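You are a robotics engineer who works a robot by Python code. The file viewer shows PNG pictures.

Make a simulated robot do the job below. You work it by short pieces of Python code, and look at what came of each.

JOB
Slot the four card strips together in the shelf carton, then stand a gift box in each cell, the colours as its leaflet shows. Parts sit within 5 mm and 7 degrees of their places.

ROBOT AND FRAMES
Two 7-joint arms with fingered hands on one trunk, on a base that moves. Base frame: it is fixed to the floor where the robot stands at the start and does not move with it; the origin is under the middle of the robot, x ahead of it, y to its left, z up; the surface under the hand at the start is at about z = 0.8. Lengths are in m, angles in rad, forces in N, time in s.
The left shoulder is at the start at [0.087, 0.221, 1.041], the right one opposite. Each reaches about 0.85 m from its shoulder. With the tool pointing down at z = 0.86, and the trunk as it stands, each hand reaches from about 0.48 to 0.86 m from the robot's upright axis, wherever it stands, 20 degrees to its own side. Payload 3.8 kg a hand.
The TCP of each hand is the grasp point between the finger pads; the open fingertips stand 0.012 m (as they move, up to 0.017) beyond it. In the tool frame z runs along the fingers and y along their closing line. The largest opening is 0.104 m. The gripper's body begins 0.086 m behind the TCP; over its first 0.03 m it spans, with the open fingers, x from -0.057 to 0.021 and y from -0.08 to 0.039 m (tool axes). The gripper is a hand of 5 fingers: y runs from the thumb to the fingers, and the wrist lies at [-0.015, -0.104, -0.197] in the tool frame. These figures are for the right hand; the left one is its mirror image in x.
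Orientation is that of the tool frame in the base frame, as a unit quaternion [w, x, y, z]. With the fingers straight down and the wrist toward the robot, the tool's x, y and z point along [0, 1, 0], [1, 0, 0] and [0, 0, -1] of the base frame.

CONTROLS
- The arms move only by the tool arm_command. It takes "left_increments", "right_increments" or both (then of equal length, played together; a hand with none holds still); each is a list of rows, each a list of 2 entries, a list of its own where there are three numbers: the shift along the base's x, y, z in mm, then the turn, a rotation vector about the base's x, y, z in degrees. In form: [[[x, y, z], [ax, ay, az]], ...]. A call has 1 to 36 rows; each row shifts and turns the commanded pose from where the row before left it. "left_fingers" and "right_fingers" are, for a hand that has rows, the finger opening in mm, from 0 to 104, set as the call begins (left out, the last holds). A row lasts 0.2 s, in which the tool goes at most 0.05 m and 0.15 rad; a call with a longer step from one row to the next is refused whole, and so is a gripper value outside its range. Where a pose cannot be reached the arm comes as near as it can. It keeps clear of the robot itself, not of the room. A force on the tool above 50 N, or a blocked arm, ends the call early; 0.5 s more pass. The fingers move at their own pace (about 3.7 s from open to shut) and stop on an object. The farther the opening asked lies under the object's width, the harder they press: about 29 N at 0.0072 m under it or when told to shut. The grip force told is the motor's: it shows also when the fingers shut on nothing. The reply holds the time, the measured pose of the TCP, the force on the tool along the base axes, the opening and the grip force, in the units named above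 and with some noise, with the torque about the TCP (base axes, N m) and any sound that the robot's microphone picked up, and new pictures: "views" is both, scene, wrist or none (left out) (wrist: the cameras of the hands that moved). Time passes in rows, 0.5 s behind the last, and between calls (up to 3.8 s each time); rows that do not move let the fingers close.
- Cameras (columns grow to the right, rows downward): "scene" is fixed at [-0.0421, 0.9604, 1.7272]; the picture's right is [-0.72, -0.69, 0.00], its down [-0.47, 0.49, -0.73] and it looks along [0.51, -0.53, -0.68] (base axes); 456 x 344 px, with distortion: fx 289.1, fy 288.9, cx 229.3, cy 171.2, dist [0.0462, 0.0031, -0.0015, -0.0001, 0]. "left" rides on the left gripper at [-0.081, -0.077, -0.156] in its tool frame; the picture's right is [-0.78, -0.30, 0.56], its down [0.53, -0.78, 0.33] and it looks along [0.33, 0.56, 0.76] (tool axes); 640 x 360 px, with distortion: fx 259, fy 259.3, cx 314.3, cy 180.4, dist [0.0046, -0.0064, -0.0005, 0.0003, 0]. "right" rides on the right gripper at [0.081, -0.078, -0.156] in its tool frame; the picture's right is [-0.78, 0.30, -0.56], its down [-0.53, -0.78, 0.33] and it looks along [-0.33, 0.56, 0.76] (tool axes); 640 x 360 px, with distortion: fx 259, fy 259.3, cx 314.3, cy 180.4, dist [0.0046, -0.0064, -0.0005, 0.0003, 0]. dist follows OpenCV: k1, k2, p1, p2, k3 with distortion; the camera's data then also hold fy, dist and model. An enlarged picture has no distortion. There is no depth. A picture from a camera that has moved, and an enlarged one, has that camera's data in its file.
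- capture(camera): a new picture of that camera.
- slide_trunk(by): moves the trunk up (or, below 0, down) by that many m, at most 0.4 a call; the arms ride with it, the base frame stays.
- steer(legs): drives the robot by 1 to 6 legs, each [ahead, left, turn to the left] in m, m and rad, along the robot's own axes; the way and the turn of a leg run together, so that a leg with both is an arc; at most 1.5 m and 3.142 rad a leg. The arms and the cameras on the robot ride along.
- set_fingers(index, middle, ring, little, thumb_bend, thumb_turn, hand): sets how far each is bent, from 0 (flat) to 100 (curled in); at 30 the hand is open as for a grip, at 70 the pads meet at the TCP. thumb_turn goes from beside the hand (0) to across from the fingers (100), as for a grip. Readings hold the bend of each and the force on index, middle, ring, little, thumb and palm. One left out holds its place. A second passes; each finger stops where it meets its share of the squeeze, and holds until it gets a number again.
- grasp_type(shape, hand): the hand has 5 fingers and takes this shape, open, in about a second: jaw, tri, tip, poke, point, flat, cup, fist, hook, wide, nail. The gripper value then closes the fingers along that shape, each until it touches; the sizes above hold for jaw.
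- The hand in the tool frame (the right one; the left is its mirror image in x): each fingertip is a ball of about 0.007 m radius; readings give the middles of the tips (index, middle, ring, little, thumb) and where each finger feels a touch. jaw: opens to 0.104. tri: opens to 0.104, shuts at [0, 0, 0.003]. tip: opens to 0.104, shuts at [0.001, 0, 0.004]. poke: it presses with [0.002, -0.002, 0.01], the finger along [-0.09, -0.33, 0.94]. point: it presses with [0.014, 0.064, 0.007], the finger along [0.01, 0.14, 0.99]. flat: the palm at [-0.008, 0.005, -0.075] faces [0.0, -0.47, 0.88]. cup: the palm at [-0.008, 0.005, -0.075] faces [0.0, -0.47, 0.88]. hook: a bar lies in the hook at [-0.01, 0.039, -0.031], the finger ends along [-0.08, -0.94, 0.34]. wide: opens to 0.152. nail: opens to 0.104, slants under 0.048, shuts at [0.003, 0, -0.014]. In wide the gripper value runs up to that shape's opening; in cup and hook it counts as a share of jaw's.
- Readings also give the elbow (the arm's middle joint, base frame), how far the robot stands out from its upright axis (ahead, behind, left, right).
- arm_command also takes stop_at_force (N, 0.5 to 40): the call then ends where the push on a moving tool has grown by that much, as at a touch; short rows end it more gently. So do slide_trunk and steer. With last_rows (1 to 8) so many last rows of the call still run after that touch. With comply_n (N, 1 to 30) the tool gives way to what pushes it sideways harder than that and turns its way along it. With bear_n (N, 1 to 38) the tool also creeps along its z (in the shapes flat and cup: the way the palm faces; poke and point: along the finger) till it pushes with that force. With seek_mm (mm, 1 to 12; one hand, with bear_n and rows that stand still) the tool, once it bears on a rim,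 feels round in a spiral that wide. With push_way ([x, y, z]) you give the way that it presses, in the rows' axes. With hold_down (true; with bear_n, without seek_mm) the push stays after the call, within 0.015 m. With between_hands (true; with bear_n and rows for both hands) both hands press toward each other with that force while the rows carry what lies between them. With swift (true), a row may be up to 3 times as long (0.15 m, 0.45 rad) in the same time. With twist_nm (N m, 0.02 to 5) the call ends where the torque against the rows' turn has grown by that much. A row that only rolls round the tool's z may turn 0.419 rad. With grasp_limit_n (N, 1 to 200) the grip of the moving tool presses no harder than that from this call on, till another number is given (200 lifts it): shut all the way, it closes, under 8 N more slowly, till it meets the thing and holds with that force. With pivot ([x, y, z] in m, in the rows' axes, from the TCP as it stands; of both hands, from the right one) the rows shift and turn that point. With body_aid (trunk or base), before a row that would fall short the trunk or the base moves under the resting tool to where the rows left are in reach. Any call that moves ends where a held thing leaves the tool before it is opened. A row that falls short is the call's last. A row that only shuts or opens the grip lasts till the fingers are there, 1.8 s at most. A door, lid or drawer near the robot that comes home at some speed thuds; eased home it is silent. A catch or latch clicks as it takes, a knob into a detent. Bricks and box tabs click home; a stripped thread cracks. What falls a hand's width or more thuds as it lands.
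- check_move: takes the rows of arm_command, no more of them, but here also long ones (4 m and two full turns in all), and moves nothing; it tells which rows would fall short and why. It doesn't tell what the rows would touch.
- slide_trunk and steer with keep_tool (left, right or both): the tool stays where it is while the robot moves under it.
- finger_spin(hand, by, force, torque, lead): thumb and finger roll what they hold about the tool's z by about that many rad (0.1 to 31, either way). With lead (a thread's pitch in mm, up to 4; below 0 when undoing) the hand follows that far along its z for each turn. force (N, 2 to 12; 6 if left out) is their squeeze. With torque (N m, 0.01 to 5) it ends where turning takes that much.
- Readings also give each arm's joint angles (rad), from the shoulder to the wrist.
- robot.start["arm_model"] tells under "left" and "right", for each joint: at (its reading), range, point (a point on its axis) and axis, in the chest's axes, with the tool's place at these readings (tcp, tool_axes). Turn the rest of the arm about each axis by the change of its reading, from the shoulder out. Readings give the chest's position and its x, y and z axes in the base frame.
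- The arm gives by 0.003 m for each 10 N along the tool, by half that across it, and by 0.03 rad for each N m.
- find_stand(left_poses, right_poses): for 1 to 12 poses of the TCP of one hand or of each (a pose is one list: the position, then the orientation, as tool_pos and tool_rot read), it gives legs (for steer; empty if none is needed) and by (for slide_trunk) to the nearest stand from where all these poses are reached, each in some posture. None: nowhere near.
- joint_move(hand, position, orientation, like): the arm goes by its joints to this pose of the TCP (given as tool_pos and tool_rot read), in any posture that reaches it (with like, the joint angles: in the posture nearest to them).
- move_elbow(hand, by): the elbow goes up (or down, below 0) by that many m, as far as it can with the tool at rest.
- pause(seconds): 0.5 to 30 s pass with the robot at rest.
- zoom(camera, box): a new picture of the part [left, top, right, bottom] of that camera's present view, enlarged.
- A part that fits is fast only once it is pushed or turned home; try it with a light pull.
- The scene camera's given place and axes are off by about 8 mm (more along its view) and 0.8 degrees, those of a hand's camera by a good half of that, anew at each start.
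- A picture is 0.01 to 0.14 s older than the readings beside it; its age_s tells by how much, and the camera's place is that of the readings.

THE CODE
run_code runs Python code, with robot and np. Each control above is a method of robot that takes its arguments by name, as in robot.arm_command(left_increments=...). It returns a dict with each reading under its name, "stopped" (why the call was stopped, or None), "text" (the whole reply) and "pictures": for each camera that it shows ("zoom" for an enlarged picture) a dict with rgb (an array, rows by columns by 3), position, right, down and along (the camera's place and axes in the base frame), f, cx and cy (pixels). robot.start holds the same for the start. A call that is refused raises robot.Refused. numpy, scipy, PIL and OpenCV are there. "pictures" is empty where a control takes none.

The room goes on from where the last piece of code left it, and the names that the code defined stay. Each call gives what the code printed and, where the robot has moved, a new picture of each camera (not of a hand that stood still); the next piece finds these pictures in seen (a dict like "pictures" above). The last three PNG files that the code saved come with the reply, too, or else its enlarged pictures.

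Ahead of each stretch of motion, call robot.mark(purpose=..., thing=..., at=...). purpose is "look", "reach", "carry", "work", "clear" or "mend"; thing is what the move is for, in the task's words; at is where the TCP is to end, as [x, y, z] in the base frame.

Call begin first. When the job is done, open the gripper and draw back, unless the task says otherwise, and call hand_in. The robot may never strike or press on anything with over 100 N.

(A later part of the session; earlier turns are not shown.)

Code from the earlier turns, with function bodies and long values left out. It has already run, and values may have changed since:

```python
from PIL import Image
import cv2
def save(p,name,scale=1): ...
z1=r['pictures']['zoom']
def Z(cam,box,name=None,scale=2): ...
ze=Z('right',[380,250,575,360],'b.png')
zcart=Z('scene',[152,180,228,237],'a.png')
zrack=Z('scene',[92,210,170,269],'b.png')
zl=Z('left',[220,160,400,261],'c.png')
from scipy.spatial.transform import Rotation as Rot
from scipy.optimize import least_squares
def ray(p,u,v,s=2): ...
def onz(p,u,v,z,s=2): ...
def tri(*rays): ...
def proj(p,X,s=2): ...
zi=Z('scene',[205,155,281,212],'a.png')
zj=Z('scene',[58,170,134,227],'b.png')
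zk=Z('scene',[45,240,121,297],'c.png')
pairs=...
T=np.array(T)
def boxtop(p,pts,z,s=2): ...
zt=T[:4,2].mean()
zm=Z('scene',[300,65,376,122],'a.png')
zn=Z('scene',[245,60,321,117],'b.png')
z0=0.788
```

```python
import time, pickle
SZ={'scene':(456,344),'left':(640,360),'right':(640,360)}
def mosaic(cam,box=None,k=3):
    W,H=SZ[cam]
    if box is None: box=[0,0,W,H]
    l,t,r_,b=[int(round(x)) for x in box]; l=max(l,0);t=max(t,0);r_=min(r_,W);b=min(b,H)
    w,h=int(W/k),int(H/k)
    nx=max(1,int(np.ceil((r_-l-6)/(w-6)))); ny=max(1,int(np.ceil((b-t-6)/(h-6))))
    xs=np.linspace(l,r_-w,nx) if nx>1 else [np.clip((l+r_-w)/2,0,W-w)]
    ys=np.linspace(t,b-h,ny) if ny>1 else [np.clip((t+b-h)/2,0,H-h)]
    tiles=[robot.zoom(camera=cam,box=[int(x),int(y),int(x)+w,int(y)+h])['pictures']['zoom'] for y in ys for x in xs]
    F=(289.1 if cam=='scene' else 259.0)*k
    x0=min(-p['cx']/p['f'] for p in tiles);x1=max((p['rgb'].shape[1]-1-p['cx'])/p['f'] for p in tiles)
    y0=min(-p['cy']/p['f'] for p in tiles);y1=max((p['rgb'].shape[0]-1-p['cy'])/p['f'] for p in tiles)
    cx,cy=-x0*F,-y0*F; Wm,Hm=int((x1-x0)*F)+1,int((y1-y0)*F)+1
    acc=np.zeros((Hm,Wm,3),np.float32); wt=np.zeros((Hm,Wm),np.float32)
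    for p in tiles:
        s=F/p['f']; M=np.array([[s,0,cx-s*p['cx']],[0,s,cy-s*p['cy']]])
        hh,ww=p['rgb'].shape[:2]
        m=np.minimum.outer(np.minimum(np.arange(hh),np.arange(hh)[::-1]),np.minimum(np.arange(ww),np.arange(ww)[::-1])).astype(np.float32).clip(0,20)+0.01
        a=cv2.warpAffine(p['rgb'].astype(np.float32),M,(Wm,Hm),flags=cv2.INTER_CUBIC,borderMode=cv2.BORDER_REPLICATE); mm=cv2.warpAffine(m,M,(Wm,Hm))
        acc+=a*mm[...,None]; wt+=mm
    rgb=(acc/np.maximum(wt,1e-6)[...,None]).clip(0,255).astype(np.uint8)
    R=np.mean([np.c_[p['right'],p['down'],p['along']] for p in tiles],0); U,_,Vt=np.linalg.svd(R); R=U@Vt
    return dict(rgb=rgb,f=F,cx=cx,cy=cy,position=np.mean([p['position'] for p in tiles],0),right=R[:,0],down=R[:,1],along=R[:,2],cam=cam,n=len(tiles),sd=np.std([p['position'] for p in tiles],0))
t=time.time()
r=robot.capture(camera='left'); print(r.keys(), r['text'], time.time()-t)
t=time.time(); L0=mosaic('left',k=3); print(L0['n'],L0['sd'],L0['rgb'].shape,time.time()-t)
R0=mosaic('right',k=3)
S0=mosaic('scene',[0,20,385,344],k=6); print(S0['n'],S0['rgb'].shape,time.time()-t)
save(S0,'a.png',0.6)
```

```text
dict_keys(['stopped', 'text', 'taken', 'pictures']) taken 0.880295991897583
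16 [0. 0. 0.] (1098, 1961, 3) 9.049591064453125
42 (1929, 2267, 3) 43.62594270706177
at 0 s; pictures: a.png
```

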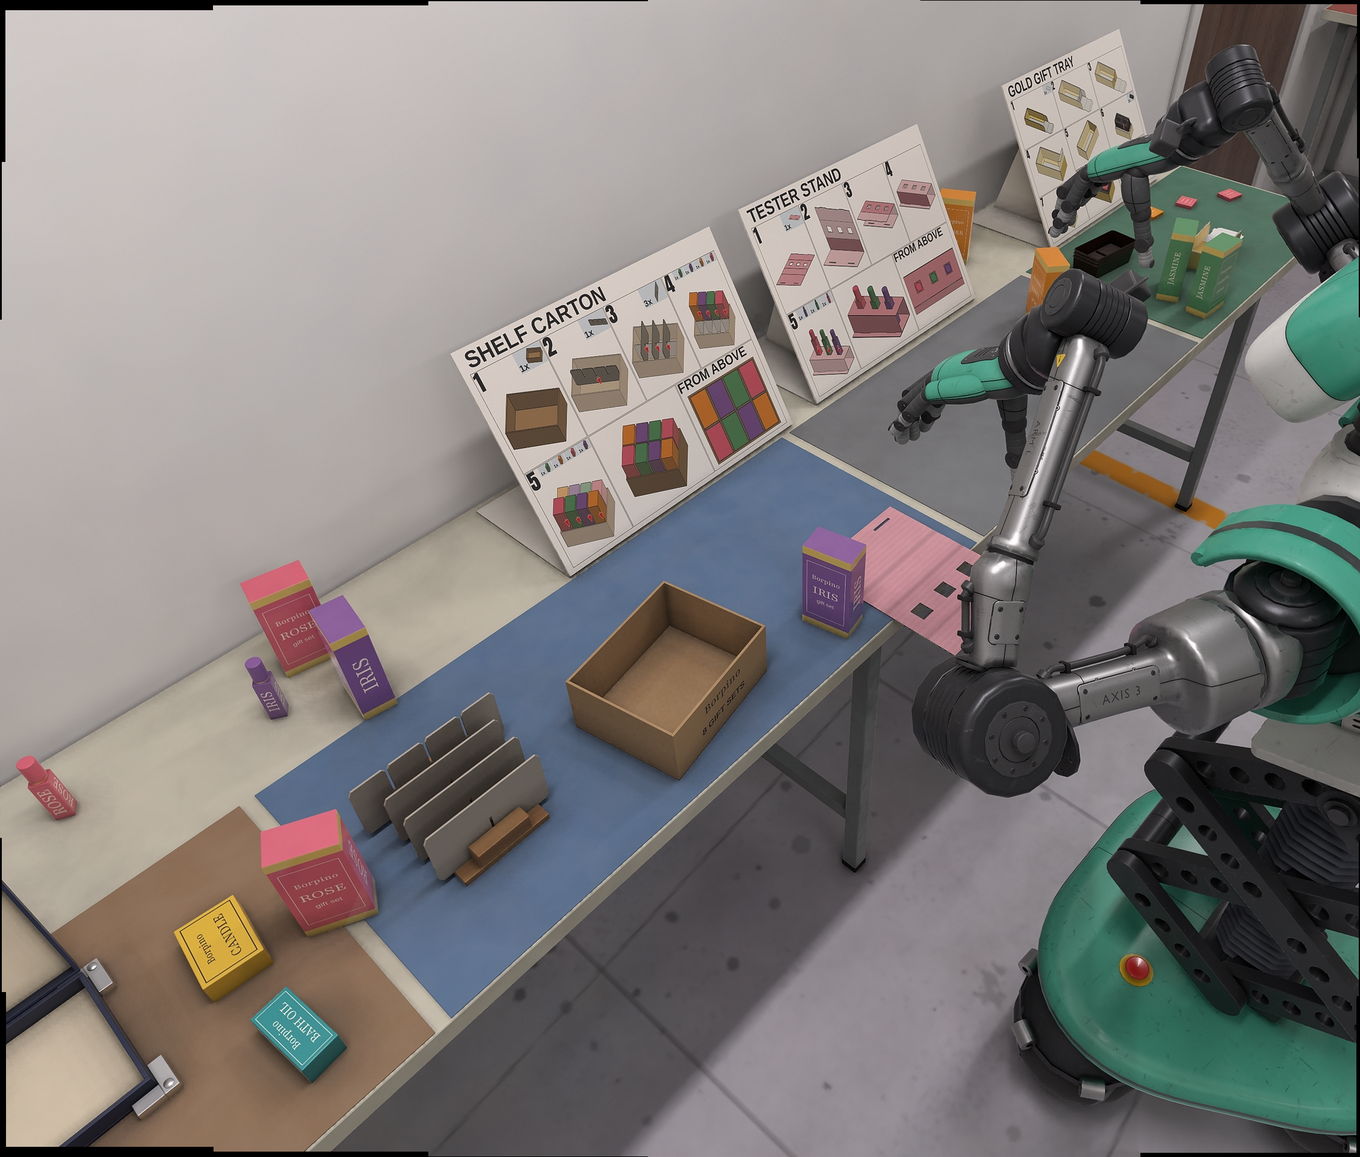

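```python
PAR={}; PRI={}
def setp(n,v,sd=None):
    PAR[n]=np.atleast_1d(np.array(v,float))
    if sd is not None: PRI[n]=(PAR[n].copy(),np.ones_like(PAR[n])*np.array(sd,float))
setp('cal_scene',np.zeros(6),[.014]*3+[.008,.008,.015])
for h in('left','right'): setp('cal_'+h,np.zeros(6),[.008]*3+[.005,.005,.008])
PIC={}
def reg(name,p):
    p['name']=name; PIC[name]=p
    if p['cam']!='scene': setp('n_'+name,np.zeros(6),[.0015]*3+[.0004]*3)
    return p
def C(p,P=None):
    P=P or PAR; c=P['cal_'+p['cam']]+P.get('n_'+p.get('name',''),0)
    R=np.c_[p['right'],p['down'],p['along']]; R2=R@cv2.Rodrigues(c[:3].copy())[0]
    q=dict(p); q.update(position=p['position']+R@c[3:],right=R2[:,0],down=R2[:,1],along=R2[:,2]); return q
def rays(p,uv):
    uv=np.atleast_2d(uv); return np.outer((uv[:,0]-p['cx'])/p['f'],p['right'])+np.outer((uv[:,1]-p['cy'])/p['f'],p['down'])+p['along']
OBS=[]   # (tag, picnames, fn(P,cams)->residuals)
def solve(names,obs=None,loss='soft_l1',verbose=True):
    obs=OBS if obs is None else obs
    sz=[len(PAR[n]) for n in names]; x0=np.concatenate([PAR[n] for n in names]); pn=set(sum([list(o[1]) for o in obs],[]))
    def un(x):
        P=dict(PAR); i=0
        for n,s in zip(names,sz): P[n]=x[i:i+s]; i+=s
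        return P
    def f(x):
        P=un(x); cams={n:C(PIC[n],P) for n in pn}
        r=np.concatenate([o[2](P,cams) for o in obs]); r=np.sign(r)*np.sqrt(2*(np.sqrt(1+r*r)-1))
        return np.concatenate([r]+[(P[n]-PRI[n][0])/PRI[n][1] for n in names if n in PRI])
    s=least_squares(f,x0,x_scale=1e-3,diff_step=None,max_nfev=40)
    PAR.update(un(s.x)); cov=np.linalg.pinv(s.jac.T@s.jac); sd=un(np.sqrt(np.diag(cov)))
    if verbose:
        print('cost',round(s.cost,1),'n',len(s.fun))
        for n in names:
            if not n.startswith('n_') or verbose==2: print(n,PAR[n],'+-',sd[n])
    return s
def plane(P,n):
    a=P[n]; nrm=np.array([-np.cos(a[1])*np.cos(a[0]),-np.cos(a[1])*np.sin(a[0]),np.sin(a[1])]); return nrm,np.array([a[2],PL0[n],0.9])
PL0={'lf1':0.28,'lf2':-0.2,'lf3':-0.85}
def hit(p,uv,nrm,o):
    d=rays(p,uv); return p['position']+d*(((o-p['position'])@nrm)/(d@nrm))[:,None]
def rect(p,nrm,o,res=0.0006,w=0.25,h=0.2):
    ex=np.cross([0,0,1],nrm); ex/=np.linalg.norm(ex); ey=np.cross(ex,nrm)
    a,b=np.meshgrid(np.arange(-w,w,res),np.arange(-h,h*0.7,res)); X=o+a[...,None]*ex+b[...,None]*ey
    uv=proj(p,X.reshape(-1,3),1).reshape(*a.shape,2).astype(np.float32)
    uv[((X-p['position'])@p['along'])<0.02]=-10
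    return cv2.remap(p['rgb'],uv[...,0],uv[...,1],cv2.INTER_CUBIC),uv
reg('S0',S0);reg('L0',L0);reg('R0',R0)
A=onz(S0,572,577,z0,.6);B=onz(S0,793,427,z0,.6);print(A,B)
e=(B-A)/np.linalg.norm(B-A)
Tl=hit(S0,np.array([451,353])/.6,e,A)[0];Tr=hit(S0,np.array([709,228])/.6,e,B)[0];print(Tl,Tr)
A2=onz(S0,816,404,z0,.6);B2=onz(S0,974,301,z0,.6);print(A2,B2,hit(S0,np.array([917,125])/.6,e,B2))
tilt=np.arctan2(Tl[0]-A[0],Tl[2]-A[2]);print(np.degrees(tilt))
setp('lf1',[0.036,tilt,0.8325+0.112*np.tan(tilt)],[.05,.1,.03]); setp('lf2',[0.036,tilt,0.86+0.112*np.tan(tilt)],[.05,.1,.03])
ims=[rect(p,*plane(PAR,n))[0] for p,n in((S0,'lf1'),(L0,'lf1'),(S0,'lf2'),(R0,'lf2'))]
Image.fromarray(np.vstack([np.hstack(ims[:2]),np.hstack(ims[2:])])).resize((1000,680)).save('a.png')
```

```text
[0.8232 0.4871 0.788 ] [0.8411 0.0644 0.788 ]
[0.9803 0.4937 1.0561] [0.9954 0.0709 1.0568]
[ 0.8565 -0.0023  0.788 ] [ 0.8676 -0.4193  0.788 ] [[ 1.0171 -0.413   1.0584]]
30.364935217353704
at 0 s; pictures: a.png
```

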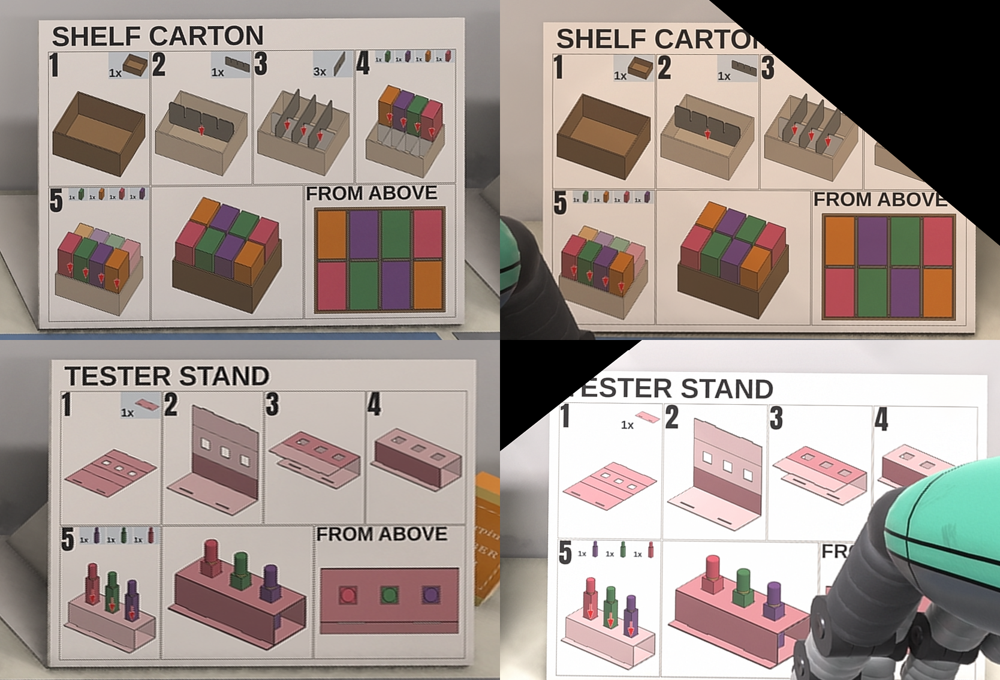

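```python
from scipy.ndimage import map_coordinates
def drop(tag):
    OBS[:]=[o for o in OBS if o[0]!=tag]
def match_leaf(pa,pb,n,R=45,quiet=False):
    pl=plane(PAR,n); ia,ua=rect(C(pa),*pl); ib,ub=rect(C(pb),*pl)
    ga,gb=[cv2.GaussianBlur(cv2.cvtColor(i,cv2.COLOR_RGB2GRAY),(0,0),1.2) for i in(ia,ib)]
    m=np.zeros_like(ga); m[50:-35,100:-85]=255
    pts=cv2.goodFeaturesToTrack(ga,250,0.02,18,mask=m,blockSize=7)[:,0].astype(int); a=[];b=[];w=16
    gbp=cv2.copyMakeBorder(gb,R,R,R,R,cv2.BORDER_CONSTANT)
    for x,y in pts:
        s=cv2.matchTemplate(gbp[y-w:y+w+1+2*R,x-w:x+w+1+2*R],ga[y-w:y+w+1,x-w:x+w+1],cv2.TM_CCOEFF_NORMED)
        j,i=np.unravel_index(s.argmax(),s.shape)
        if s[j,i]<0.88 or min(i,j)==0 or max(i,j)==2*R: continue
        dx=0.5*(s[j,i-1]-s[j,i+1])/(s[j,i-1]-2*s[j,i]+s[j,i+1]); dy=0.5*(s[j-1,i]-s[j+1,i])/(s[j-1,i]-2*s[j,i]+s[j+1,i])
        a.append((x,y)); b.append((x+i-R+dx,y+j-R+dy))
    if len(a)<10: print(n,pb['name'],'few',len(a)); return
    a=np.array(a,float);b=np.array(b,float); Hh,inl=cv2.findHomography(a,b,cv2.RANSAC,0.8); inl=inl[:,0]>0; a=a[inl];b=b[inl]
    if len(a)<10: print(n,pb['name'],'few inl',len(a)); return
    g=lambda u,q: np.c_[[map_coordinates(u[...,k],q.T[::-1],order=1) for k in(0,1)]].T.astype(float)
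    uva,uvb=g(ua,a),g(ub,b); na,nb=pa['name'],pb['name']; sg=0.0002*max(1,np.sqrt(len(a)/20))
    def fn(P,cams):
        pl=plane(P,n); d=hit(cams[na],uva,*pl)-hit(cams[nb],uvb,*pl); return d[:,1:].ravel()/sg
    drop((n,na,nb)); OBS.append(((n,na,nb),(na,nb),fn)); print(n,na,nb,len(a),'shift mm',(b-a).mean(0)*.6)
match_leaf(S0,L0,'lf1');match_leaf(S0,R0,'lf1');match_leaf(S0,R0,'lf2')
def Rz(a): c,s=np.cos(a),np.sin(a); return np.array([[c,-s,0],[s,c,0],[0,0,1]])
setp('z0',0.79,0.02); setp('bdim',[.063,.0375,.124],.003); setp('cdim',[.140,.175,.077,.003,.003],[.005,.005,.005,.001,.002])
setp('carton',[.582,.5255,np.radians(13.1)])
BOX={'P1':(.5339,.3107,13.8),'R2':(.9415,.7802,80),'P2':(.8394,.7607,-7.3),'R1':(.6199,.9128,65.5),'G2':(.6369,-.6839,-67.3),'G1':(.5637,-.6765,88.8),'O2':(.9937,-.5159,30.2),'O1':(.7411,-.4395,-38.3)}
for k,v in BOX.items(): setp(k,[v[0],v[1],np.radians(v[2])])
SG=np.array([[1,1],[1,-1],[-1,-1],[-1,1]])
def cuboid(d): return np.vstack([np.c_[SG*d[:2]/2,np.zeros(4)],np.c_[SG*d[:2]/2,np.ones(4)*d[2]]])
def place(V,q,P):
    if len(q)==3: return V@Rz(q[2]).T+np.r_[q[:2],P['z0']]
    return V@cv2.Rodrigues(q[3:].copy())[0].T+q[:3]
def Vbox(n): return lambda P: place(cuboid(P['bdim']),P[n],P)
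def Vcart(n='carton'):
    def f(P):
        d=P['cdim']; I=cuboid(np.array([d[0]-2*d[3],d[1]-2*d[3],d[2]])); I[:4,2]=d[4]
        return place(np.vstack([cuboid(d),I]),P[n],P)
    return f
FACES=[(0,1,2,3),(4,5,6,7),(0,1,5,4),(1,2,6,5),(2,3,7,6),(3,0,4,7)]
def vis_edges(V,p,mincos=0.06):
    c=V[:8].mean(0);E=set()
    for F in FACES:
        fc=V[list(F)].mean(0); n=(fc-c)/np.linalg.norm(fc-c); v=p['position']-fc
        if n@v/np.linalg.norm(v)>mincos:
            for i in range(4): E.add(tuple(sorted((F[i],F[(i+1)%4]))))
    return sorted(E)
def find_edge(p,a,b,R,thr=3.0,span=(0.08,0.92),minfrac=0.25):
    if 'g' not in p: p['g']=cv2.GaussianBlur(p['rgb'].astype(np.float32),(0,0),0.9)
    L=np.linalg.norm(b-a)
    if L<8: return None
    t=(b-a)/L; n=np.array([-t[1],t[0]]); s=np.linspace(*span,int(np.clip(L/3,8,60)))*L; o=np.arange(-R-1,R+1.01,0.25)
    Q=a+s[:,None,None,None]*t+o[None,:,None,None]*n+np.array([-1.5,0,1.5])[None,None,:,None]*t
    I=np.stack([map_coordinates(p['g'][...,k],[Q[...,1],Q[...,0]],order=1,cval=np.nan).mean(2) for k in range(3)],-1)
    G=np.linalg.norm(I[:,4:]-I[:,:-4],axis=2); oo=o[2:-2]; G=np.nan_to_num(G); j=G.argmax(1); ok=(j>0)&(j<G.shape[1]-1)&(G.max(1)>thr)
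    if ok.sum()<5: return None
    ss,dd=s[ok],oo[j[ok]]; best=None
    for i in range(0,len(ss),2):
        for k in range(i+3,len(ss),2):
            m=(dd[k]-dd[i])/(ss[k]-ss[i])
            if abs(m)>max(0.03,1.2*R/L): continue
            inl=np.abs(dd-dd[i]-m*(ss-ss[i]))<0.55
            if best is None or inl.sum()>best.sum(): best=inl
    if best is None or best.sum()<max(5,minfrac*len(s)): return None
    c=np.polyfit(ss[best],dd[best],1); e=np.percentile(ss[best],[10,90])
    return a+np.outer(e,t)+np.outer(np.polyval(c,e),n)
FOUND={}
def add_edges(p,tag,Vf,E=None,R=4,sg=0.5,**kw):
    cp=C(p); V=Vf(PAR); uv=proj(cp,V,1)
    if E is None: E=vis_edges(V,cp)
    ee=[];mm=[]
    for e in E:
        m=find_edge(p,uv[e[0]],uv[e[1]],R,**({**kw,'span':e[2]} if len(e)>2 else kw))
        if m is not None: ee.append(e[:2]);mm.append(m)
    nm=p['name']; drop((tag,nm)); FOUND[(tag,nm)]=(ee,mm,Vf,E)
    if not ee: return 0
    ee=np.array(ee);mm=np.array(mm)
    def fn(P,cams):
        uv=proj(cams[nm],Vf(P),1); a=uv[ee[:,0]];t=uv[ee[:,1]]-a; t/=np.linalg.norm(t,axis=1)[:,None]; d=mm-a[:,None]
        return (d[...,1]*t[:,None,0]-d[...,0]*t[:,None,1]).ravel()/sg
    OBS.append(((tag,nm),(nm,),fn)); return len(ee)
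def add_pts(p,tag,Vf,d,sg=1.0):
    nm=p['name']; idx=list(d); uv=np.array([d[i] for i in idx],float); drop((tag,nm))
    OBS.append(((tag,nm),(nm,),lambda P,cams:(proj(cams[nm],Vf(P)[idx],1)-uv).ravel()/sg))
CROP={}
def show(p,name,tags=(),box=None,pts=None,size=900,pad=30,extra=(),lines=True):
    cp=C(p); items=[FOUND[(t,p['name'])] for t in tags]+[([],[],Vf,E) for Vf,E in extra]
    if box is None:
        uv=np.vstack([proj(cp,it[2](PAR),1) for it in items] if pts is None else [proj(cp,np.array(pts),1)]); box=[*(uv.min(0)-pad),*(uv.max(0)+pad)]
    Hh,Ww=p['rgb'].shape[:2]; l,t,r_,b=int(max(box[0],0)),int(max(box[1],0)),int(min(box[2],Ww)),int(min(box[3],Hh)); s=size/max(r_-l,b-t)
    im=cv2.warpAffine(p['rgb'],np.array([[s,0,-l*s],[0,s,-t*s]]),(int((r_-l)*s),int((b-t)*s)),flags=cv2.INTER_CUBIC) if s>0.7 else cv2.resize(p['rgb'][t:b,l:r_],None,fx=s,fy=s,interpolation=cv2.INTER_AREA)
    T=lambda q: tuple(np.round(np.clip((np.array(q)-[l,t])*s,-1e4,1e4)*16).astype(int).tolist())
    for ee,mm,Vf,E in (items if lines else []):
        V=Vf(PAR); uv=proj(cp,V,1)
        for e in (E if E is not None else vis_edges(V,cp)): cv2.line(im,T(uv[e[0]]),T(uv[e[1]]),(0,255,0),1,cv2.LINE_AA,4)
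        for m in mm:
            for q in m: cv2.circle(im,T(q),32,(255,0,0),-1,cv2.LINE_AA,4)
    CROP[name]=(l,t,s)
    if name.endswith('.png'): Image.fromarray(im).save(name)
    return im
def uncrop(name,u,v): l,t,s=CROP[name]; return np.array([u/s+l,v/s+t])
def conv(pz,u,v,pm,s=2): o,d=ray(pz,u,v,s); return proj(pm,o+d,1)[0]
add_pts(L0,'P1',Vbox('P1'),{i:conv(zl,*q,L0) for i,q in {4:(674,194),5:(784,87),6:(929,262),7:(805,380),3:(1035,490),2:(1137,398)}.items()})
add_pts(S0,'P1',Vbox('P1'),{i:conv(zi,*q,S0) for i,q in {4:(278,217),5:(333,154),6:(491,214),7:(441,282),3:(431,529),2:(477,467)}.items()})
add_pts(S0,'carton',Vcart(),{i:conv(zcart,*q,S0) for i,q in {4:(122,373),5:(451,35),6:(790,186),7:(481,556),0:(156,521),2:(795,336),12:(134,371),14:(780,186),15:(479,547),13:(453,42),9:(471,184)}.items()})
add_pts(L0,'carton',Vcart(),{i:conv(zl,*q,L0) for i,q in {6:(547,488),2:(702,539),1:(517,227)}.items()})
add_pts(S0,'R1',Vbox('R1'),{i:conv(zk,*q,S0) for i,q in {5:(359,165),6:(615,87),7:(625,204),4:(362,288),0:(521,521),3:(759,443)}.items()})
add_pts(S0,'P2',Vbox('P2'),{i:conv(zj,*q,S0) for i,q in {4:(376,253),5:(492,201),6:(567,310),7:(447,367),3:(569,625),2:(676,571)}.items()})
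add_pts(S0,'R2',Vbox('R2'),{i:conv(zj,*q,S0) for i,q in {5:(141,161),6:(339,82),7:(374,146),4:(176,229),0:(304,482)}.items()})
add_pts(S0,'G1',Vbox('G1'),{i:conv(zm,*q,S0) for i,q in {6:(556,241),7:(624,266),4:(561,309),5:(491,284),1:(430,508),0:(496,533),3:(556,491)}.items()})
add_pts(R0,'G1',Vbox('G1'),{i:conv(ze,*q,R0) for i,q in {1:(153,485),0:(143,583),4:(442,629),7:(547,692)}.items()})
add_pts(S0,'G2',Vbox('G2'),{i:conv(zm,*q,S0) for i,q in {4:(399,190),5:(475,201),6:(463,256),7:(384,243),3:(330,466),2:(404,478)}.items()})
add_pts(R0,'G2',Vbox('G2'),{i:conv(ze,*q,R0) for i,q in {3:(172,339),2:(185,436)}.items()})
add_pts(S0,'O1',Vbox('O1'),{i:conv(zn,*q,S0) for i,q in {4:(582,358),5:(654,354),6:(696,415),7:(621,421)}.items()})
add_pts(S0,'O2',Vbox('O2'),{i:conv(zn,*q,S0) for i,q in {5:(264,157),6:(380,169),7:(376,201),3:(346,415)}.items()})
ALL=['cal_scene','cal_left','cal_right','n_L0','n_R0','lf1','lf2','z0','bdim','cdim','carton']+list(BOX)
s=solve(ALL)
```

```text
lf1 S0 L0 128 shift mm [6.2256 4.2426]
lf1 S0 R0 23 shift mm [-3.391 11.72 ]
lf2 S0 R0 122 shift mm [ 1.8731 14.5864]
cost 36.2 n 731
cal_scene [ 0.0037  0.0125  0.0067 -0.0094  0.0042  0.0084] +- [0.0016 0.0035 0.0034 0.0053 0.0043 0.0092]
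cal_left [-0.0008 -0.0031 -0.008  -0.0008  0.0005 -0.0014] +- [0.0036 0.0028 0.0037 0.0036 0.0035 0.0044]
cal_right [ 0.0115  0.01   -0.0035  0.0026  0.0025  0.001 ] +- [0.0034 0.0025 0.0038 0.0038 0.0036 0.0047]
lf1 [0.0427 0.522  0.8825] +- [0.0047 0.0021 0.0081]
lf2 [0.0334 0.5242 0.9064] +- [0.0049 0.0023 0.0086]
z0 [0.7935] +- [0.0058]
bdim [0.0619 0.0368 0.1234] +- [0.0006 0.0004 0.0011]
cdim [0.1379 0.1738 0.0759 0.0025 0.0037] +- [0.0013 0.0015 0.0009 0.0003 0.0011]
carton [0.5769 0.522  0.218 ] +- [0.0045 0.0048 0.005 ]
P1 [0.5266 0.3113 0.2325] +- [0.0041 0.0038 0.0077]
R2 [0.9328 0.7699 1.3847] +- [0.0069 0.007  0.0121]
P2 [ 0.8312  0.752  -0.1422] +- [0.0062 0.0067 0.01  ]
R1 [0.6174 0.9046 1.1314] +- [0.0054 0.0074 0.0084]
G2 [ 0.6186 -0.6826 -1.1746] +- [0.0062 0.0083 0.0139]
G1 [ 0.5465 -0.6745  1.5408] +- [0.006  0.0082 0.0106]
O2 [ 0.9754 -0.5186  0.5248] +- [0.0078 0.0078 0.0282]
O1 [ 0.7246 -0.4388 -0.6793] +- [0.006  0.0067 0.0162]
at 0 s; pictures: none, as the robot has not moved
```

```python
show(S0,'a.png',box=[560,1135,940,1490],size=1300)
im,_=rect(C(L0),*plane(PAR,'lf1'),res=0.0002)
Image.fromarray(im[380:1080,700:1850]).save('b.png')
```

```text
at 0 s; pictures: a.png, b.png
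```

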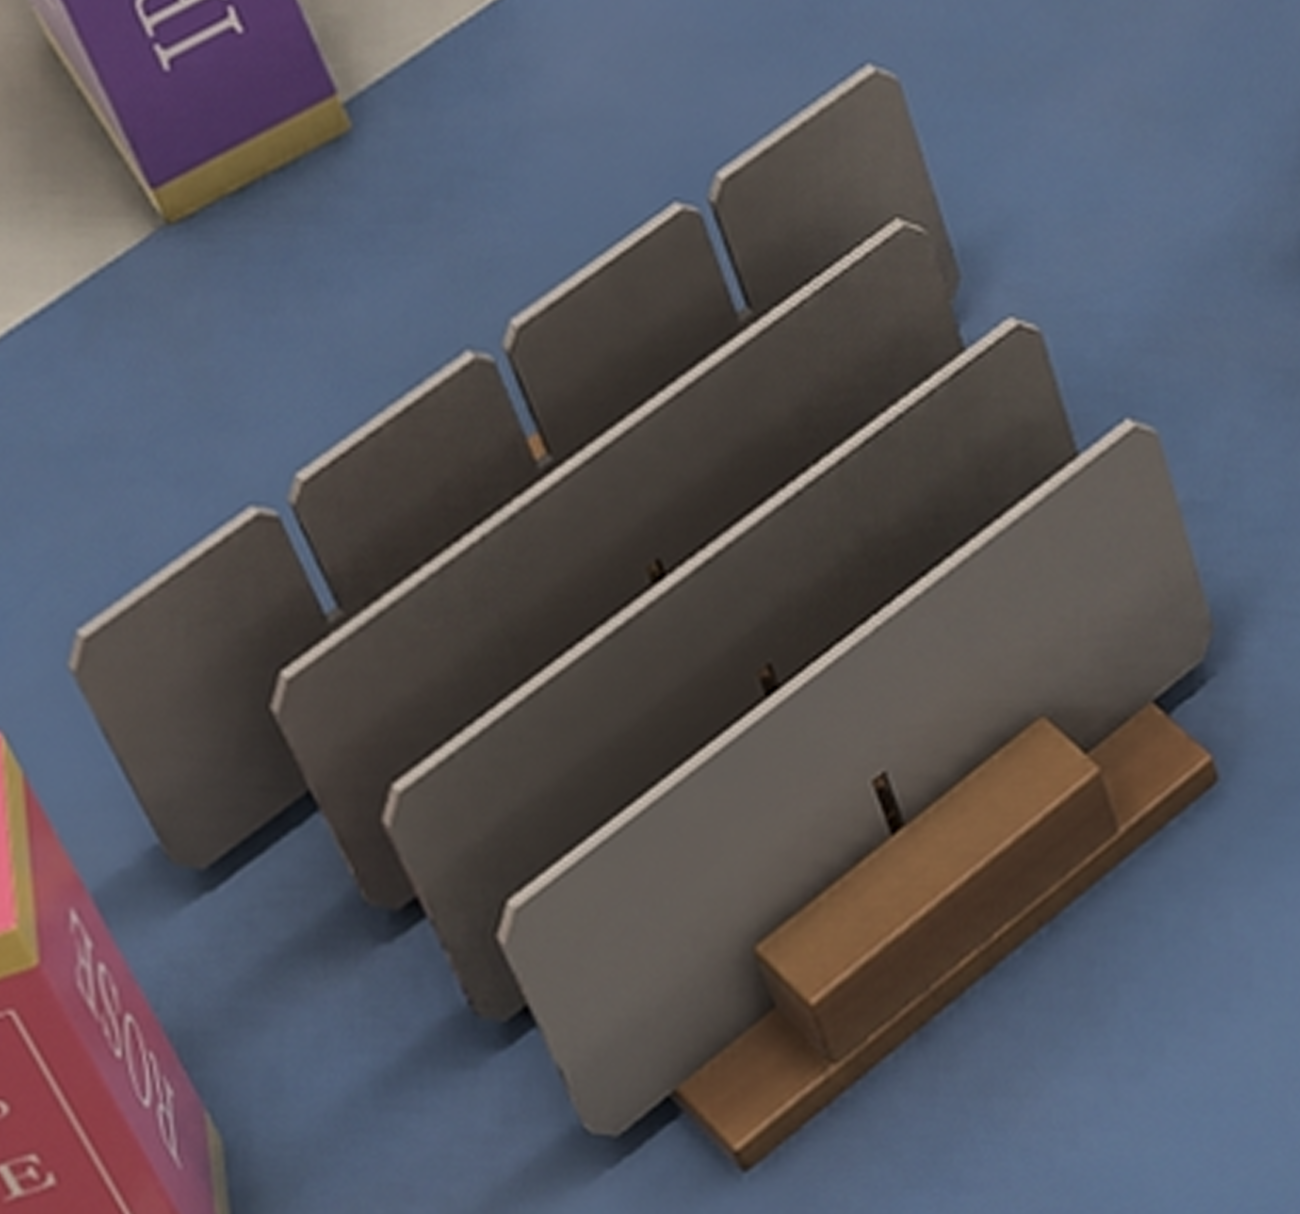

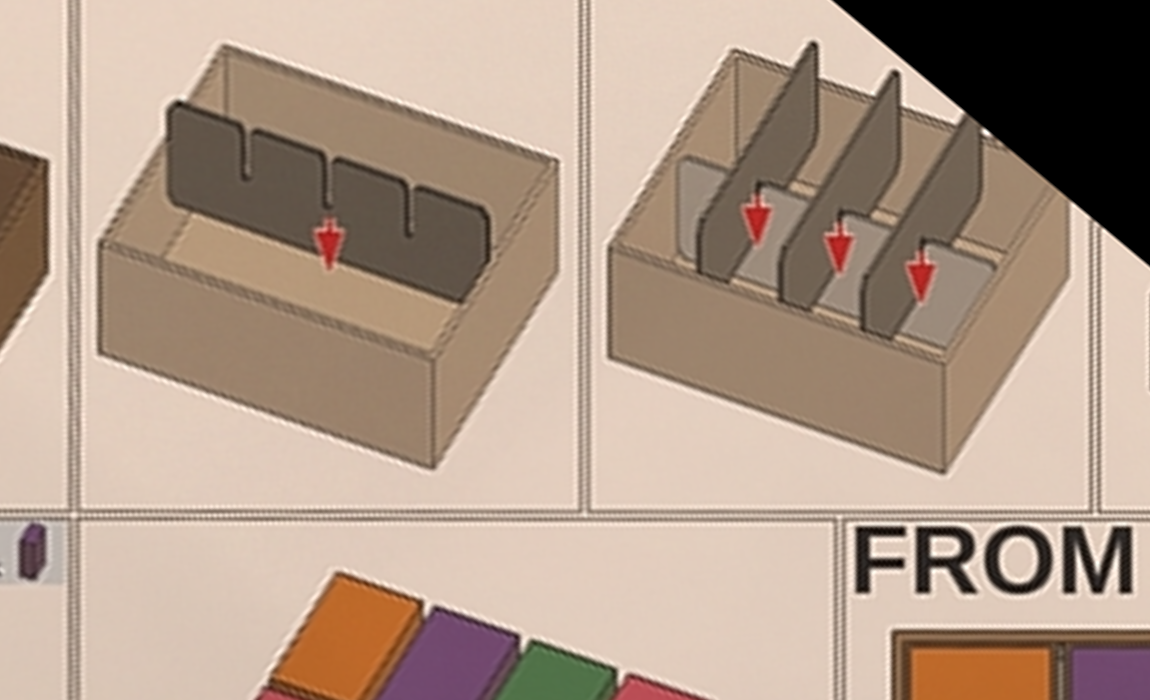

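```python
setp('sdim',[.167,.131,.06,.002,.004,.003,.003,.0425],[.005,.005,.01,.001,.002,.001,.002,.002])
def strip(d,long):
    L=d[0] if long else d[1]; h,t,c,w,c2,p=d[2:]
    o=[(L/2-c,h),(-L/2+c,h),(-L/2,h-c),(-L/2,c),(-L/2+c,0),(L/2-c,0),(L/2,c),(L/2,h-c)]
    if long:
        for k in(p,0,-p): o+=[(k+w/2+c2,h),(k+w/2,h-c2),(k+w/2,h/2),(k-w/2,h/2),(k-w/2,h-c2),(k-w/2-c2,h)]
    else: o+=[(w/2+c2,0),(w/2,c2),(w/2,h/2),(-w/2,h/2),(-w/2,c2),(-w/2-c2,0)]
    o=np.array(o); return np.vstack([np.c_[np.full(len(o),s*t/2),o] for s in(-1,1)])
setp('rack',[0.007,0.035],[.003,.03])   # base height, yaw
def Vrack(n):
    def f(P):
        q=P[n]; return strip(P['sdim'],n=='sL')@(Rz(P['rack'][1]+q[2])@cv2.Rodrigues(np.array([0,q[3],0.]))[0]).T+[q[0],q[1],P['z0'][0]+P['rack'][0]]
    return f
for n,x,y in(('sL',.675,.765),('s3',.642,.764),('s2',.609,.763),('s1',.576,.762)): setp(n,[x,y,0,0],[.02,.02,.004,.02])
U=lambda d,nm='a.png':{i:uncrop(nm,*q) for i,q in d.items()}
add_pts(S0,'sL',Vrack('sL'),U({26:(77,632),0:(84,638),27:(869,64),1:(874,70),2:(896,78),3:(959,282),7:(76,672),6:(172,858),5:(202,871),8:(262,513),34:(256,506),9:(277,517),13:(303,476),39:(296,470),12:(296,504),14:(477,357),15:(493,361),19:(517,326),18:(511,353),20:(684,209),21:(700,213),25:(722,180),24:(716,205)}))
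add_pts(S0,'s3',Vrack('s3'),U({14:(279,675),0:(287,681),15:(898,218),1:(904,224),2:(925,233),7:(278,714),6:(367,901),5:(396,913)}))
add_pts(S0,'s2',Vrack('s2'),U({14:(390,787),0:(398,793),15:(1013,317),1:(1020,323),2:(1041,333),7:(389,827),6:(472,1012),5:(502,1024)}))
add_pts(S0,'s1',Vrack('s1'),U({14:(507,903),0:(514,910),15:(1131,419),1:(1138,426),2:(1159,435),7:(504,944),6:(582,1126),5:(612,1137),3:(1211,634),4:(1202,662),10:(871,779),11:(885,769)}))
ALL+=['sdim','rack','sL','s1','s2','s3']
s=solve(['sdim','rack','sL','s1','s2','s3'],[o for o in OBS if o[0][0] in('sL','s1','s2','s3')])
cs=C(S0)
A=onz(cs,*uncrop('a.png',746,1171),PAR['z0'][0],1); print(A,hit(cs,uncrop('a.png',740,1152),np.array([1,0,0]),A)-A)
zb_=hit(cs,uncrop('a.png',740,1152),np.array([1,0,0]),A)[0,2]
B=onz(cs,*uncrop('a.png',833,1066),zb_,1);print(B,hit(cs,uncrop('a.png',813,1005),np.array([1,0,0]),B)-B)
```

```text
cost 37.5 n 128
sdim [0.1671 0.1321 0.0695 0.0024 0.0039 0.0028 0.0029 0.0424] +- [0.0007 0.0006 0.0009 0.0003 0.0002 0.0004 0.0003 0.0002]
rack [0.0068 0.031 ] +- [0.0029 0.003 ]
sL [ 0.6692  0.7648  0.0009 -0.0057] +- [0.0023 0.0007 0.0031 0.011 ]
s1 [ 0.5719  0.7617 -0.002  -0.0123] +- [0.002  0.0007 0.0032 0.0098]
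s2 [ 0.6045  0.7628 -0.0005 -0.0113] +- [0.0021 0.0007 0.0033 0.0117]
s3 [ 0.6365  0.7639  0.0015 -0.0038] +- [0.0022 0.0007 0.0034 0.0118]
[0.5507 0.8115 0.7935] [[ 0.     -0.0003  0.0059]]
[0.5527 0.7914 0.7993] [[ 0.     -0.0007  0.0188]]
at 0 s; pictures: none, as the robot has not moved
```

```python
AM=robot.start['arm_model']
def fk(h,q):
    m=AM[h]; R=np.eye(3);t=np.zeros(3);pts=[]
    for i in range(7):
        p=np.array(m['point'][i]); pts.append(R@p+t); a=np.array(m['axis'][i]); Ri=cv2.Rodrigues(a/np.linalg.norm(a)*(q[i]-m['at'][i]))[0]
        t=R@(p-Ri@p)+t; R=R@Ri
    return R@np.array(m['tcp'])+t,R@np.array(m['tool_axes']).T,np.array(pts)
def q2R(q): return Rot.from_quat([q[1],q[2],q[3],q[0]]).as_matrix()
def R2q(R): q=Rot.from_matrix(R).as_quat(); return [float(q[3]),*map(float,q[:3])]
RD=np.array([[0,1,0],[1,0,0],[0,0,-1.]])
def RT(yaw,pitch=0,roll=0):  # pitch>0: fingers lean ahead (wrist drops back)
    return Rz(np.radians(yaw))@Rot.from_rotvec([0,-np.radians(pitch),0]).as_matrix()@Rot.from_rotvec([np.radians(roll),0,0]).as_matrix()@RD
st=robot.start
CH=(np.array(st['chest position']),np.array(st['chest axes']).T)
for h in('left','right'):
    p,R,pts=fk(h,st[h+'_joint angles']); print(CH[1]@p+CH[0],st[h+'_tool_pos'],(pts@CH[1].T+CH[0])[[1,3,5]],st[h+'_elbow'])
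def chest_at(x,y,hd=0,dz=0,ch=None):
    ch=ch or CH; return Rz(np.radians(hd))@ch[0]+[x,y,dz],Rz(np.radians(hd))@ch[1]
def ik(h,pos,R,ch,q0=None):
    lo,hi=np.array(AM[h]['range']).T; q0=np.clip(np.array(AM[h]['at'] if q0 is None else q0),lo+.02,hi-.02)
    pc=ch[1].T@(np.array(pos)-ch[0]);Rc=ch[1].T@R
    def f(q):
        p,Rq,_=fk(h,q); mg=np.minimum(q-lo,hi-q)
        return np.r_[(p-pc)*100,Rot.from_matrix(Rq@Rc.T).as_rotvec()*20,0.3*np.maximum(0,0.4-mg),0.01*(q-q0)]
    s=least_squares(f,q0,bounds=(lo,hi),max_nfev=80); p,Rq,pts=fk(h,s.x); mg=np.minimum(s.x-lo,hi-s.x)
    return s.x,np.linalg.norm(s.fun[:6])/100,mg.min(),mg.argmin(),pts@ch[1].T+ch[0]
def tst(ch,poses):
    for nm,h,pos,R in poses:
        q,e,mg,j,pts=ik(h,pos,R,ch); print(f'{nm:10s}{h:6s} err {e:.3f} marg {mg:.2f}(j{j+1})',np.round(q,2),'elb',np.round(pts[3],2))
poses=[('rackL','right',[.67,.71,.86],RT(2)),('rackLup','right',[.67,.71,.96],RT(2)),('cartL','right',[.59,.465,.86],RT(12.5)),('cartLup','right',[.59,.465,.96],RT(12.5)),
('rack1','left',[.572,.79,.86],RT(2)),('rack1up','left',[.572,.79,.96],RT(2)),('c1','left',[.59,.57,.86],RT(-77.5)),('c1up','left',[.59,.57,.96],RT(-77.5)),('c3','left',[.61,.485,.86],RT(-77.5))]
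for b in[(0,.62,0),(0.03,.60,0),(-0.02,.66,0)]:
    print(b);tst(chest_at(*b),poses)
```

```text
[0.3952 0.2637 1.098 ] [0.3955, 0.2644, 1.0974] [[0.0869 0.2214 1.0415]
 [0.2067 0.489  1.0564]
 [0.291  0.2788 1.2955]] [0.2054, 0.4905, 1.0552]
[ 0.4842 -0.1098  1.1451] [0.485, -0.1098, 1.1444] [[ 0.0869 -0.2208  1.0415]
 [ 0.3226 -0.3709  1.1314]
 [ 0.3799 -0.1247  1.3424]] [0.3205, -0.3701, 1.1314]
(0, 0.62, 0)
rackL     right  err 0.000 marg 0.43(j2) [ 1.79  0.02 -1.44  1.09  0.91 -1.33  1.06] elb [0.38 0.42 1.03]
rackLup   right  err 0.000 marg 0.39(j2) [ 2.02 -0.01 -1.47  1.    1.13 -1.39  0.99] elb [0.37 0.43 1.1 ]
cartL     right  err 0.000 marg 0.60(j4) [ 1.39  0.87 -0.99  1.92  0.95 -1.37  0.69] elb [0.28 0.19 0.97]
cartLup   right  err 0.000 marg 0.46(j6) [ 1.61  0.82 -0.95  1.85  1.11 -1.55  0.66] elb [0.3  0.2  1.01]
rack1     left   err 0.000 marg 0.49(j6) [ 1.38  0.89 -1.    2.01  0.84 -1.52  0.98] elb [0.28 1.05 0.97]
rack1up   left   err 0.000 marg 0.40(j6) [ 1.74  0.89 -1.11  1.94  1.09 -1.61  0.97] elb [0.29 1.05 1.03]
c1        left   err 0.000 marg 0.77(j2) [ 1.68  0.36 -1.28  1.34  1.63 -1.17 -0.45] elb [0.37 0.92 1.  ]
c1up      left   err 0.000 marg 0.61(j6) [ 1.76  0.28 -1.08  1.27  1.6  -1.4  -0.4 ] elb [0.37 0.9  1.03]
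c3        left   err 0.000 marg 0.46(j2) [ 1.74  0.06 -1.32  1.    1.64 -1.13 -0.49] elb [0.38 0.83 1.02]
(0.03, 0.6, 0)
rackL     right  err 0.000 marg 0.42(j2) [ 1.79  0.02 -1.45  1.19  0.89 -1.38  1.16] elb [0.41 0.4  1.03]
rackLup   right  err 0.000 marg 0.39(j2) [ 2.03 -0.01 -1.47  1.1   1.13 -1.43  1.09] elb [0.4  0.41 1.1 ]
cartL     right  err 0.000 marg 0.48(j4) [ 1.47  0.91 -1.11  2.03  0.97 -1.37  0.82] elb [0.31 0.16 0.98]
cartLup   right  err 0.000 marg 0.46(j6) [ 1.68  0.85 -1.04  1.96  1.15 -1.54  0.78] elb [0.33 0.18 1.02]
rack1     left   err 0.000 marg 0.37(j4) [ 1.32  1.01 -0.94  2.14  0.88 -1.51  0.99] elb [0.28 1.06 0.97]
rack1up   left   err 0.000 marg 0.40(j6) [ 1.73  1.01 -1.08  2.07  1.14 -1.61  0.99] elb [0.3  1.05 1.03]
c1        left   err 0.000 marg 0.75(j6) [ 1.54  0.45 -1.13  1.54  1.51 -1.25 -0.37] elb [0.38 0.92 0.97]
c1up      left   err 0.000 marg 0.51(j6) [ 1.63  0.34 -0.93  1.47  1.49 -1.49 -0.33] elb [0.4 0.9 1. ]
c3        left   err 0.000 marg 0.59(j2) [ 1.67  0.19 -1.27  1.25  1.54 -1.16 -0.37] elb [0.41 0.85 1.  ]
(-0.02, 0.66, 0)
rackL     right  err 0.000 marg 0.52(j2) [ 1.82  0.11 -1.48  1.1   0.98 -1.27  1.02] elb [0.36 0.44 1.04]
rackLup   right  err 0.000 marg 0.46(j2) [ 1.93  0.06 -1.32  1.01  1.   -1.43  0.89] elb [0.36 0.45 1.07]
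cartL     right  err 0.000 marg 0.66(j6) [ 1.33  0.9  -0.89  1.83  0.98 -1.34  0.55] elb [0.25 0.23 0.96]
cartLup   right  err 0.000 marg 0.49(j6) [ 1.57  0.85 -0.89  1.77  1.12 -1.52  0.53] elb [0.27 0.23 1.  ]
rack1     left   err 0.000 marg 0.46(j6) [ 1.45  0.75 -1.06  1.91  0.8  -1.54  1.01] elb [0.29 1.06 0.96]
rack1up   left   err 0.000 marg 0.40(j6) [ 1.79  0.75 -1.18  1.84  1.06 -1.61  1.01] elb [0.3  1.06 1.04]
c1        left   err 0.000 marg 0.60(j2) [ 1.69  0.19 -1.27  1.13  1.61 -1.17 -0.49] elb [0.36 0.91 1.01]
c1up      left   err 0.000 marg 0.54(j2) [ 1.85  0.14 -1.18  1.05  1.66 -1.33 -0.46] elb [0.36 0.9  1.05]
c3        left   err 0.000 marg 0.23(j2) [ 1.86 -0.18 -1.54  0.61  1.93 -1.07 -0.66] elb [0.35 0.8  1.05]
at 0 s; pictures: none, as the robot has not moved
```

```python
LAST={}
def upd(r):
    LAST.update({k:v for k,v in r.items() if k!='pictures'}); return r
upd(robot.start)
robot.mark(purpose='reach',thing='long card strip',at=[0.67,0.71,0.862])
r=upd(robot.steer(legs=[[0,0.62,0]])); print(r['text'])
r=upd(robot.grasp_type(shape='tri',hand='right'))
r=upd(robot.grasp_type(shape='tri',hand='left')); print(r['text'])
```

```text
time_s: 4.1
left_tool_pos: [0.3974, 0.8658, 1.097]
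left_tool_rot: [0.001, 0.708, 0.706, 0.0]
left_ft_force: [-0.3, 0.0, 0.1]
left_moment: [0.01, 0.0, -0.03]
left_width: 0.1034
left_grasp_force: 0.0
left_shape: jaw
left_bend: [30.0, 30.0, 30.0, 30.0, 30.0, 97.0]
left_finger forces: [0.0, 0.0, 0.0, 0.0, 0.0, 0.1]
left_fingertips: [[-0.0067, 0.0583, 0.0031], [0.0105, 0.0598, 0.0043], [0.0282, 0.0601, -0.0001], [0.0429, 0.0578, -0.0189], [0.0001, -0.0595, 0.0014]]
left_joint angles: [1.751, 1.204, -0.496, 2.218, 1.593, -2.011, 0.883]
left_elbow: [0.2105, 1.0906, 1.0548]
right_tool_pos: [0.4857, 0.4923, 1.1439]
right_tool_rot: [0.0, 0.708, 0.706, 0.0]
right_ft_force: [0.6, 0.1, 0.3]
right_moment: [-0.03, 0.01, 0.03]
right_width: 0.1035
right_grasp_force: 0.1
right_shape: jaw
right_bend: [30.0, 30.0, 30.0, 30.0, 30.0, 97.0]
right_finger forces: [0.0, 0.0, 0.0, 0.0, 0.0, 0.0]
right_fingertips: [[0.006, 0.0579, 0.0026], [-0.0111, 0.058, 0.0046], [-0.0279, 0.0594, 0.0001], [-0.0432, 0.0569, -0.0188], [0.0, -0.0591, 0.0018]]
right_joint angles: [2.142, 0.621, -0.967, 1.808, 1.368, -2.011, 1.056]
right_elbow: [0.3228, 0.2307, 1.1301]
trunk travel left (down, up): [-0.133, 0.324]
robot x, y, heading: [-0.0046, 0.6043, -0.006]
stands out: [0.561, 0.316, 0.567, 0.448]
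chest position: [0.0497, 0.6047, 1.0533]
chest axes: [[0.9628, -0.004, -0.2703], [0.004, 1.0, -0.0005], [0.2703, -0.0006, 0.9628]]
time_s: 5.9
left_tool_pos: [0.3992, 0.866, 1.0978]
left_tool_rot: [0.001, 0.708, 0.706, 0.0]
left_ft_force: [-0.1, -0.8, 0.0]
left_moment: [0.0, 0.02, 0.02]
left_width: 0.1022
left_grasp_force: 0.1
left_shape: tri
left_bend: [31.0, 30.0, 93.0, 93.0, 30.0, 97.0]
left_finger forces: [0.0, 0.0, 0.0, 0.0, 0.1, 0.0]
left_fingertips: [[-0.0081, 0.0583, 0.0026], [0.0086, 0.0589, 0.0038], [0.0249, -0.0072, -0.0527], [0.0373, -0.0088, -0.0569], [0.0001, -0.0595, 0.0014]]
left_joint angles: [1.752, 1.204, -0.497, 2.218, 1.592, -2.011, 0.883]
left_elbow: [0.2105, 1.0906, 1.0548]
right_tool_pos: [0.4853, 0.4934, 1.144]
right_tool_rot: [0.0, 0.708, 0.706, -0.001]
right_ft_force: [-0.9, -0.6, 0.1]
right_moment: [0.0, 0.02, -0.04]
right_width: 0.102
right_grasp_force: 0.0
right_shape: tri
right_bend: [31.0, 30.0, 95.0, 96.0, 30.0, 97.0]
right_finger forces: [0.0, 0.0, 0.0, 0.0, 0.0, 0.1]
right_fingertips: [[0.0096, 0.0579, 0.0035], [-0.0093, 0.0583, 0.005], [-0.0246, -0.0063, -0.0548], [-0.0377, -0.0085, -0.0609], [0.0004, -0.0598, 0.0027]]
right_joint angles: [2.142, 0.621, -0.967, 1.808, 1.368, -2.011, 1.056]
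right_elbow: [0.3228, 0.2307, 1.1301]
trunk travel left (down, up): [-0.133, 0.324]
robot x, y, heading: [-0.0046, 0.6041, -0.006]
stands out: [0.561, 0.316, 0.566, 0.448]
chest position: [0.0501, 0.604, 1.052]
chest axes: [[0.9628, -0.0039, -0.2703], [0.0041, 1.0, 0.0], [0.2703, -0.0011, 0.9628]]
at 6 s; pictures: scene, right, left
```

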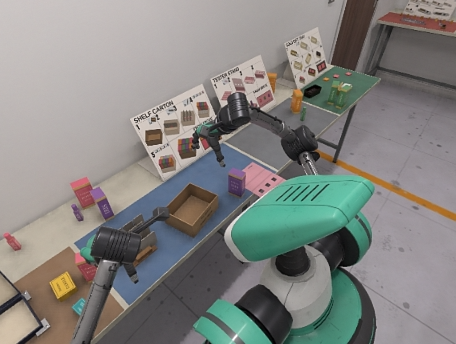

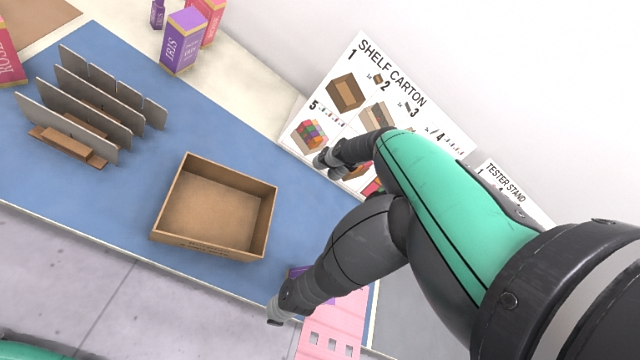

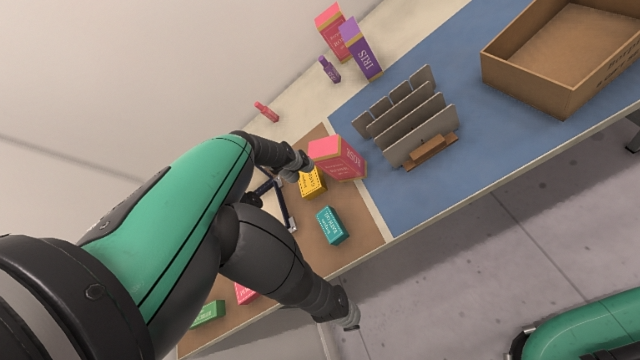

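```python
R1p=reg('R1p',mosaic('right',[0,0,420,340],k=3)); L1p=reg('L1p',mosaic('left',[225,0,640,230],k=3))
def camrel(p,h,r=None):
    r=r or LAST; R=q2R(r[h+'_tool_rot']); return R.T@(p['position']-r[h+'_tool_pos']),R.T@np.c_[p['right'],p['down'],p['along']]
for p,h,r_ in((R0,'right',robot.start),(R1p,'right',None),(seen['right'],'right',None),(L0,'left',robot.start),(L1p,'left',None)): a,b=camrel(p,h,r_); print(a,Rot.from_matrix(b).as_rotvec())
RIM=[(4,5),(5,6),(6,7),(4,7),(12,13),(13,14),(14,15),(12,15)]
def cartE(p,n='carton'): return sorted(set(vis_edges(Vcart(n)(PAR),C(p))+RIM))
OCT=[(i,(i+1)%8) for i in range(8)]
LONGE=[(0,8),(13,14),(19,20),(25,1),(2,3),(6,7),(4,5),(9,10),(11,12),(15,16),(17,18),(21,22),(23,24)]
ex=lambda p:[(Vcart(),cartE(p)),(Vrack('sL'),LONGE)]+[(Vrack(n),OCT) for n in('s1','s2','s3')]+[(Vbox(n),None) for n in('P2','R2','R1')]
show(R1p,'a.png',extra=ex(R1p),size=1100); show(L1p,'b.png',extra=ex(L1p),size=1300)
```

```text
[ 0.0811 -0.0795 -0.1556] [-0.6766  0.6713  2.506 ]
[ 0.0798 -0.0778 -0.1562] [-0.6725  0.6715  2.5091]
[ 0.0798 -0.0778 -0.1562] [-0.6725  0.6715  2.5091]
[-0.0813 -0.0763 -0.155 ] [-0.6728 -0.6717 -2.5063]
[-0.0815 -0.0779 -0.1557] [-0.6742 -0.6695 -2.5056]
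at 6 s; pictures: a.png, b.png
```

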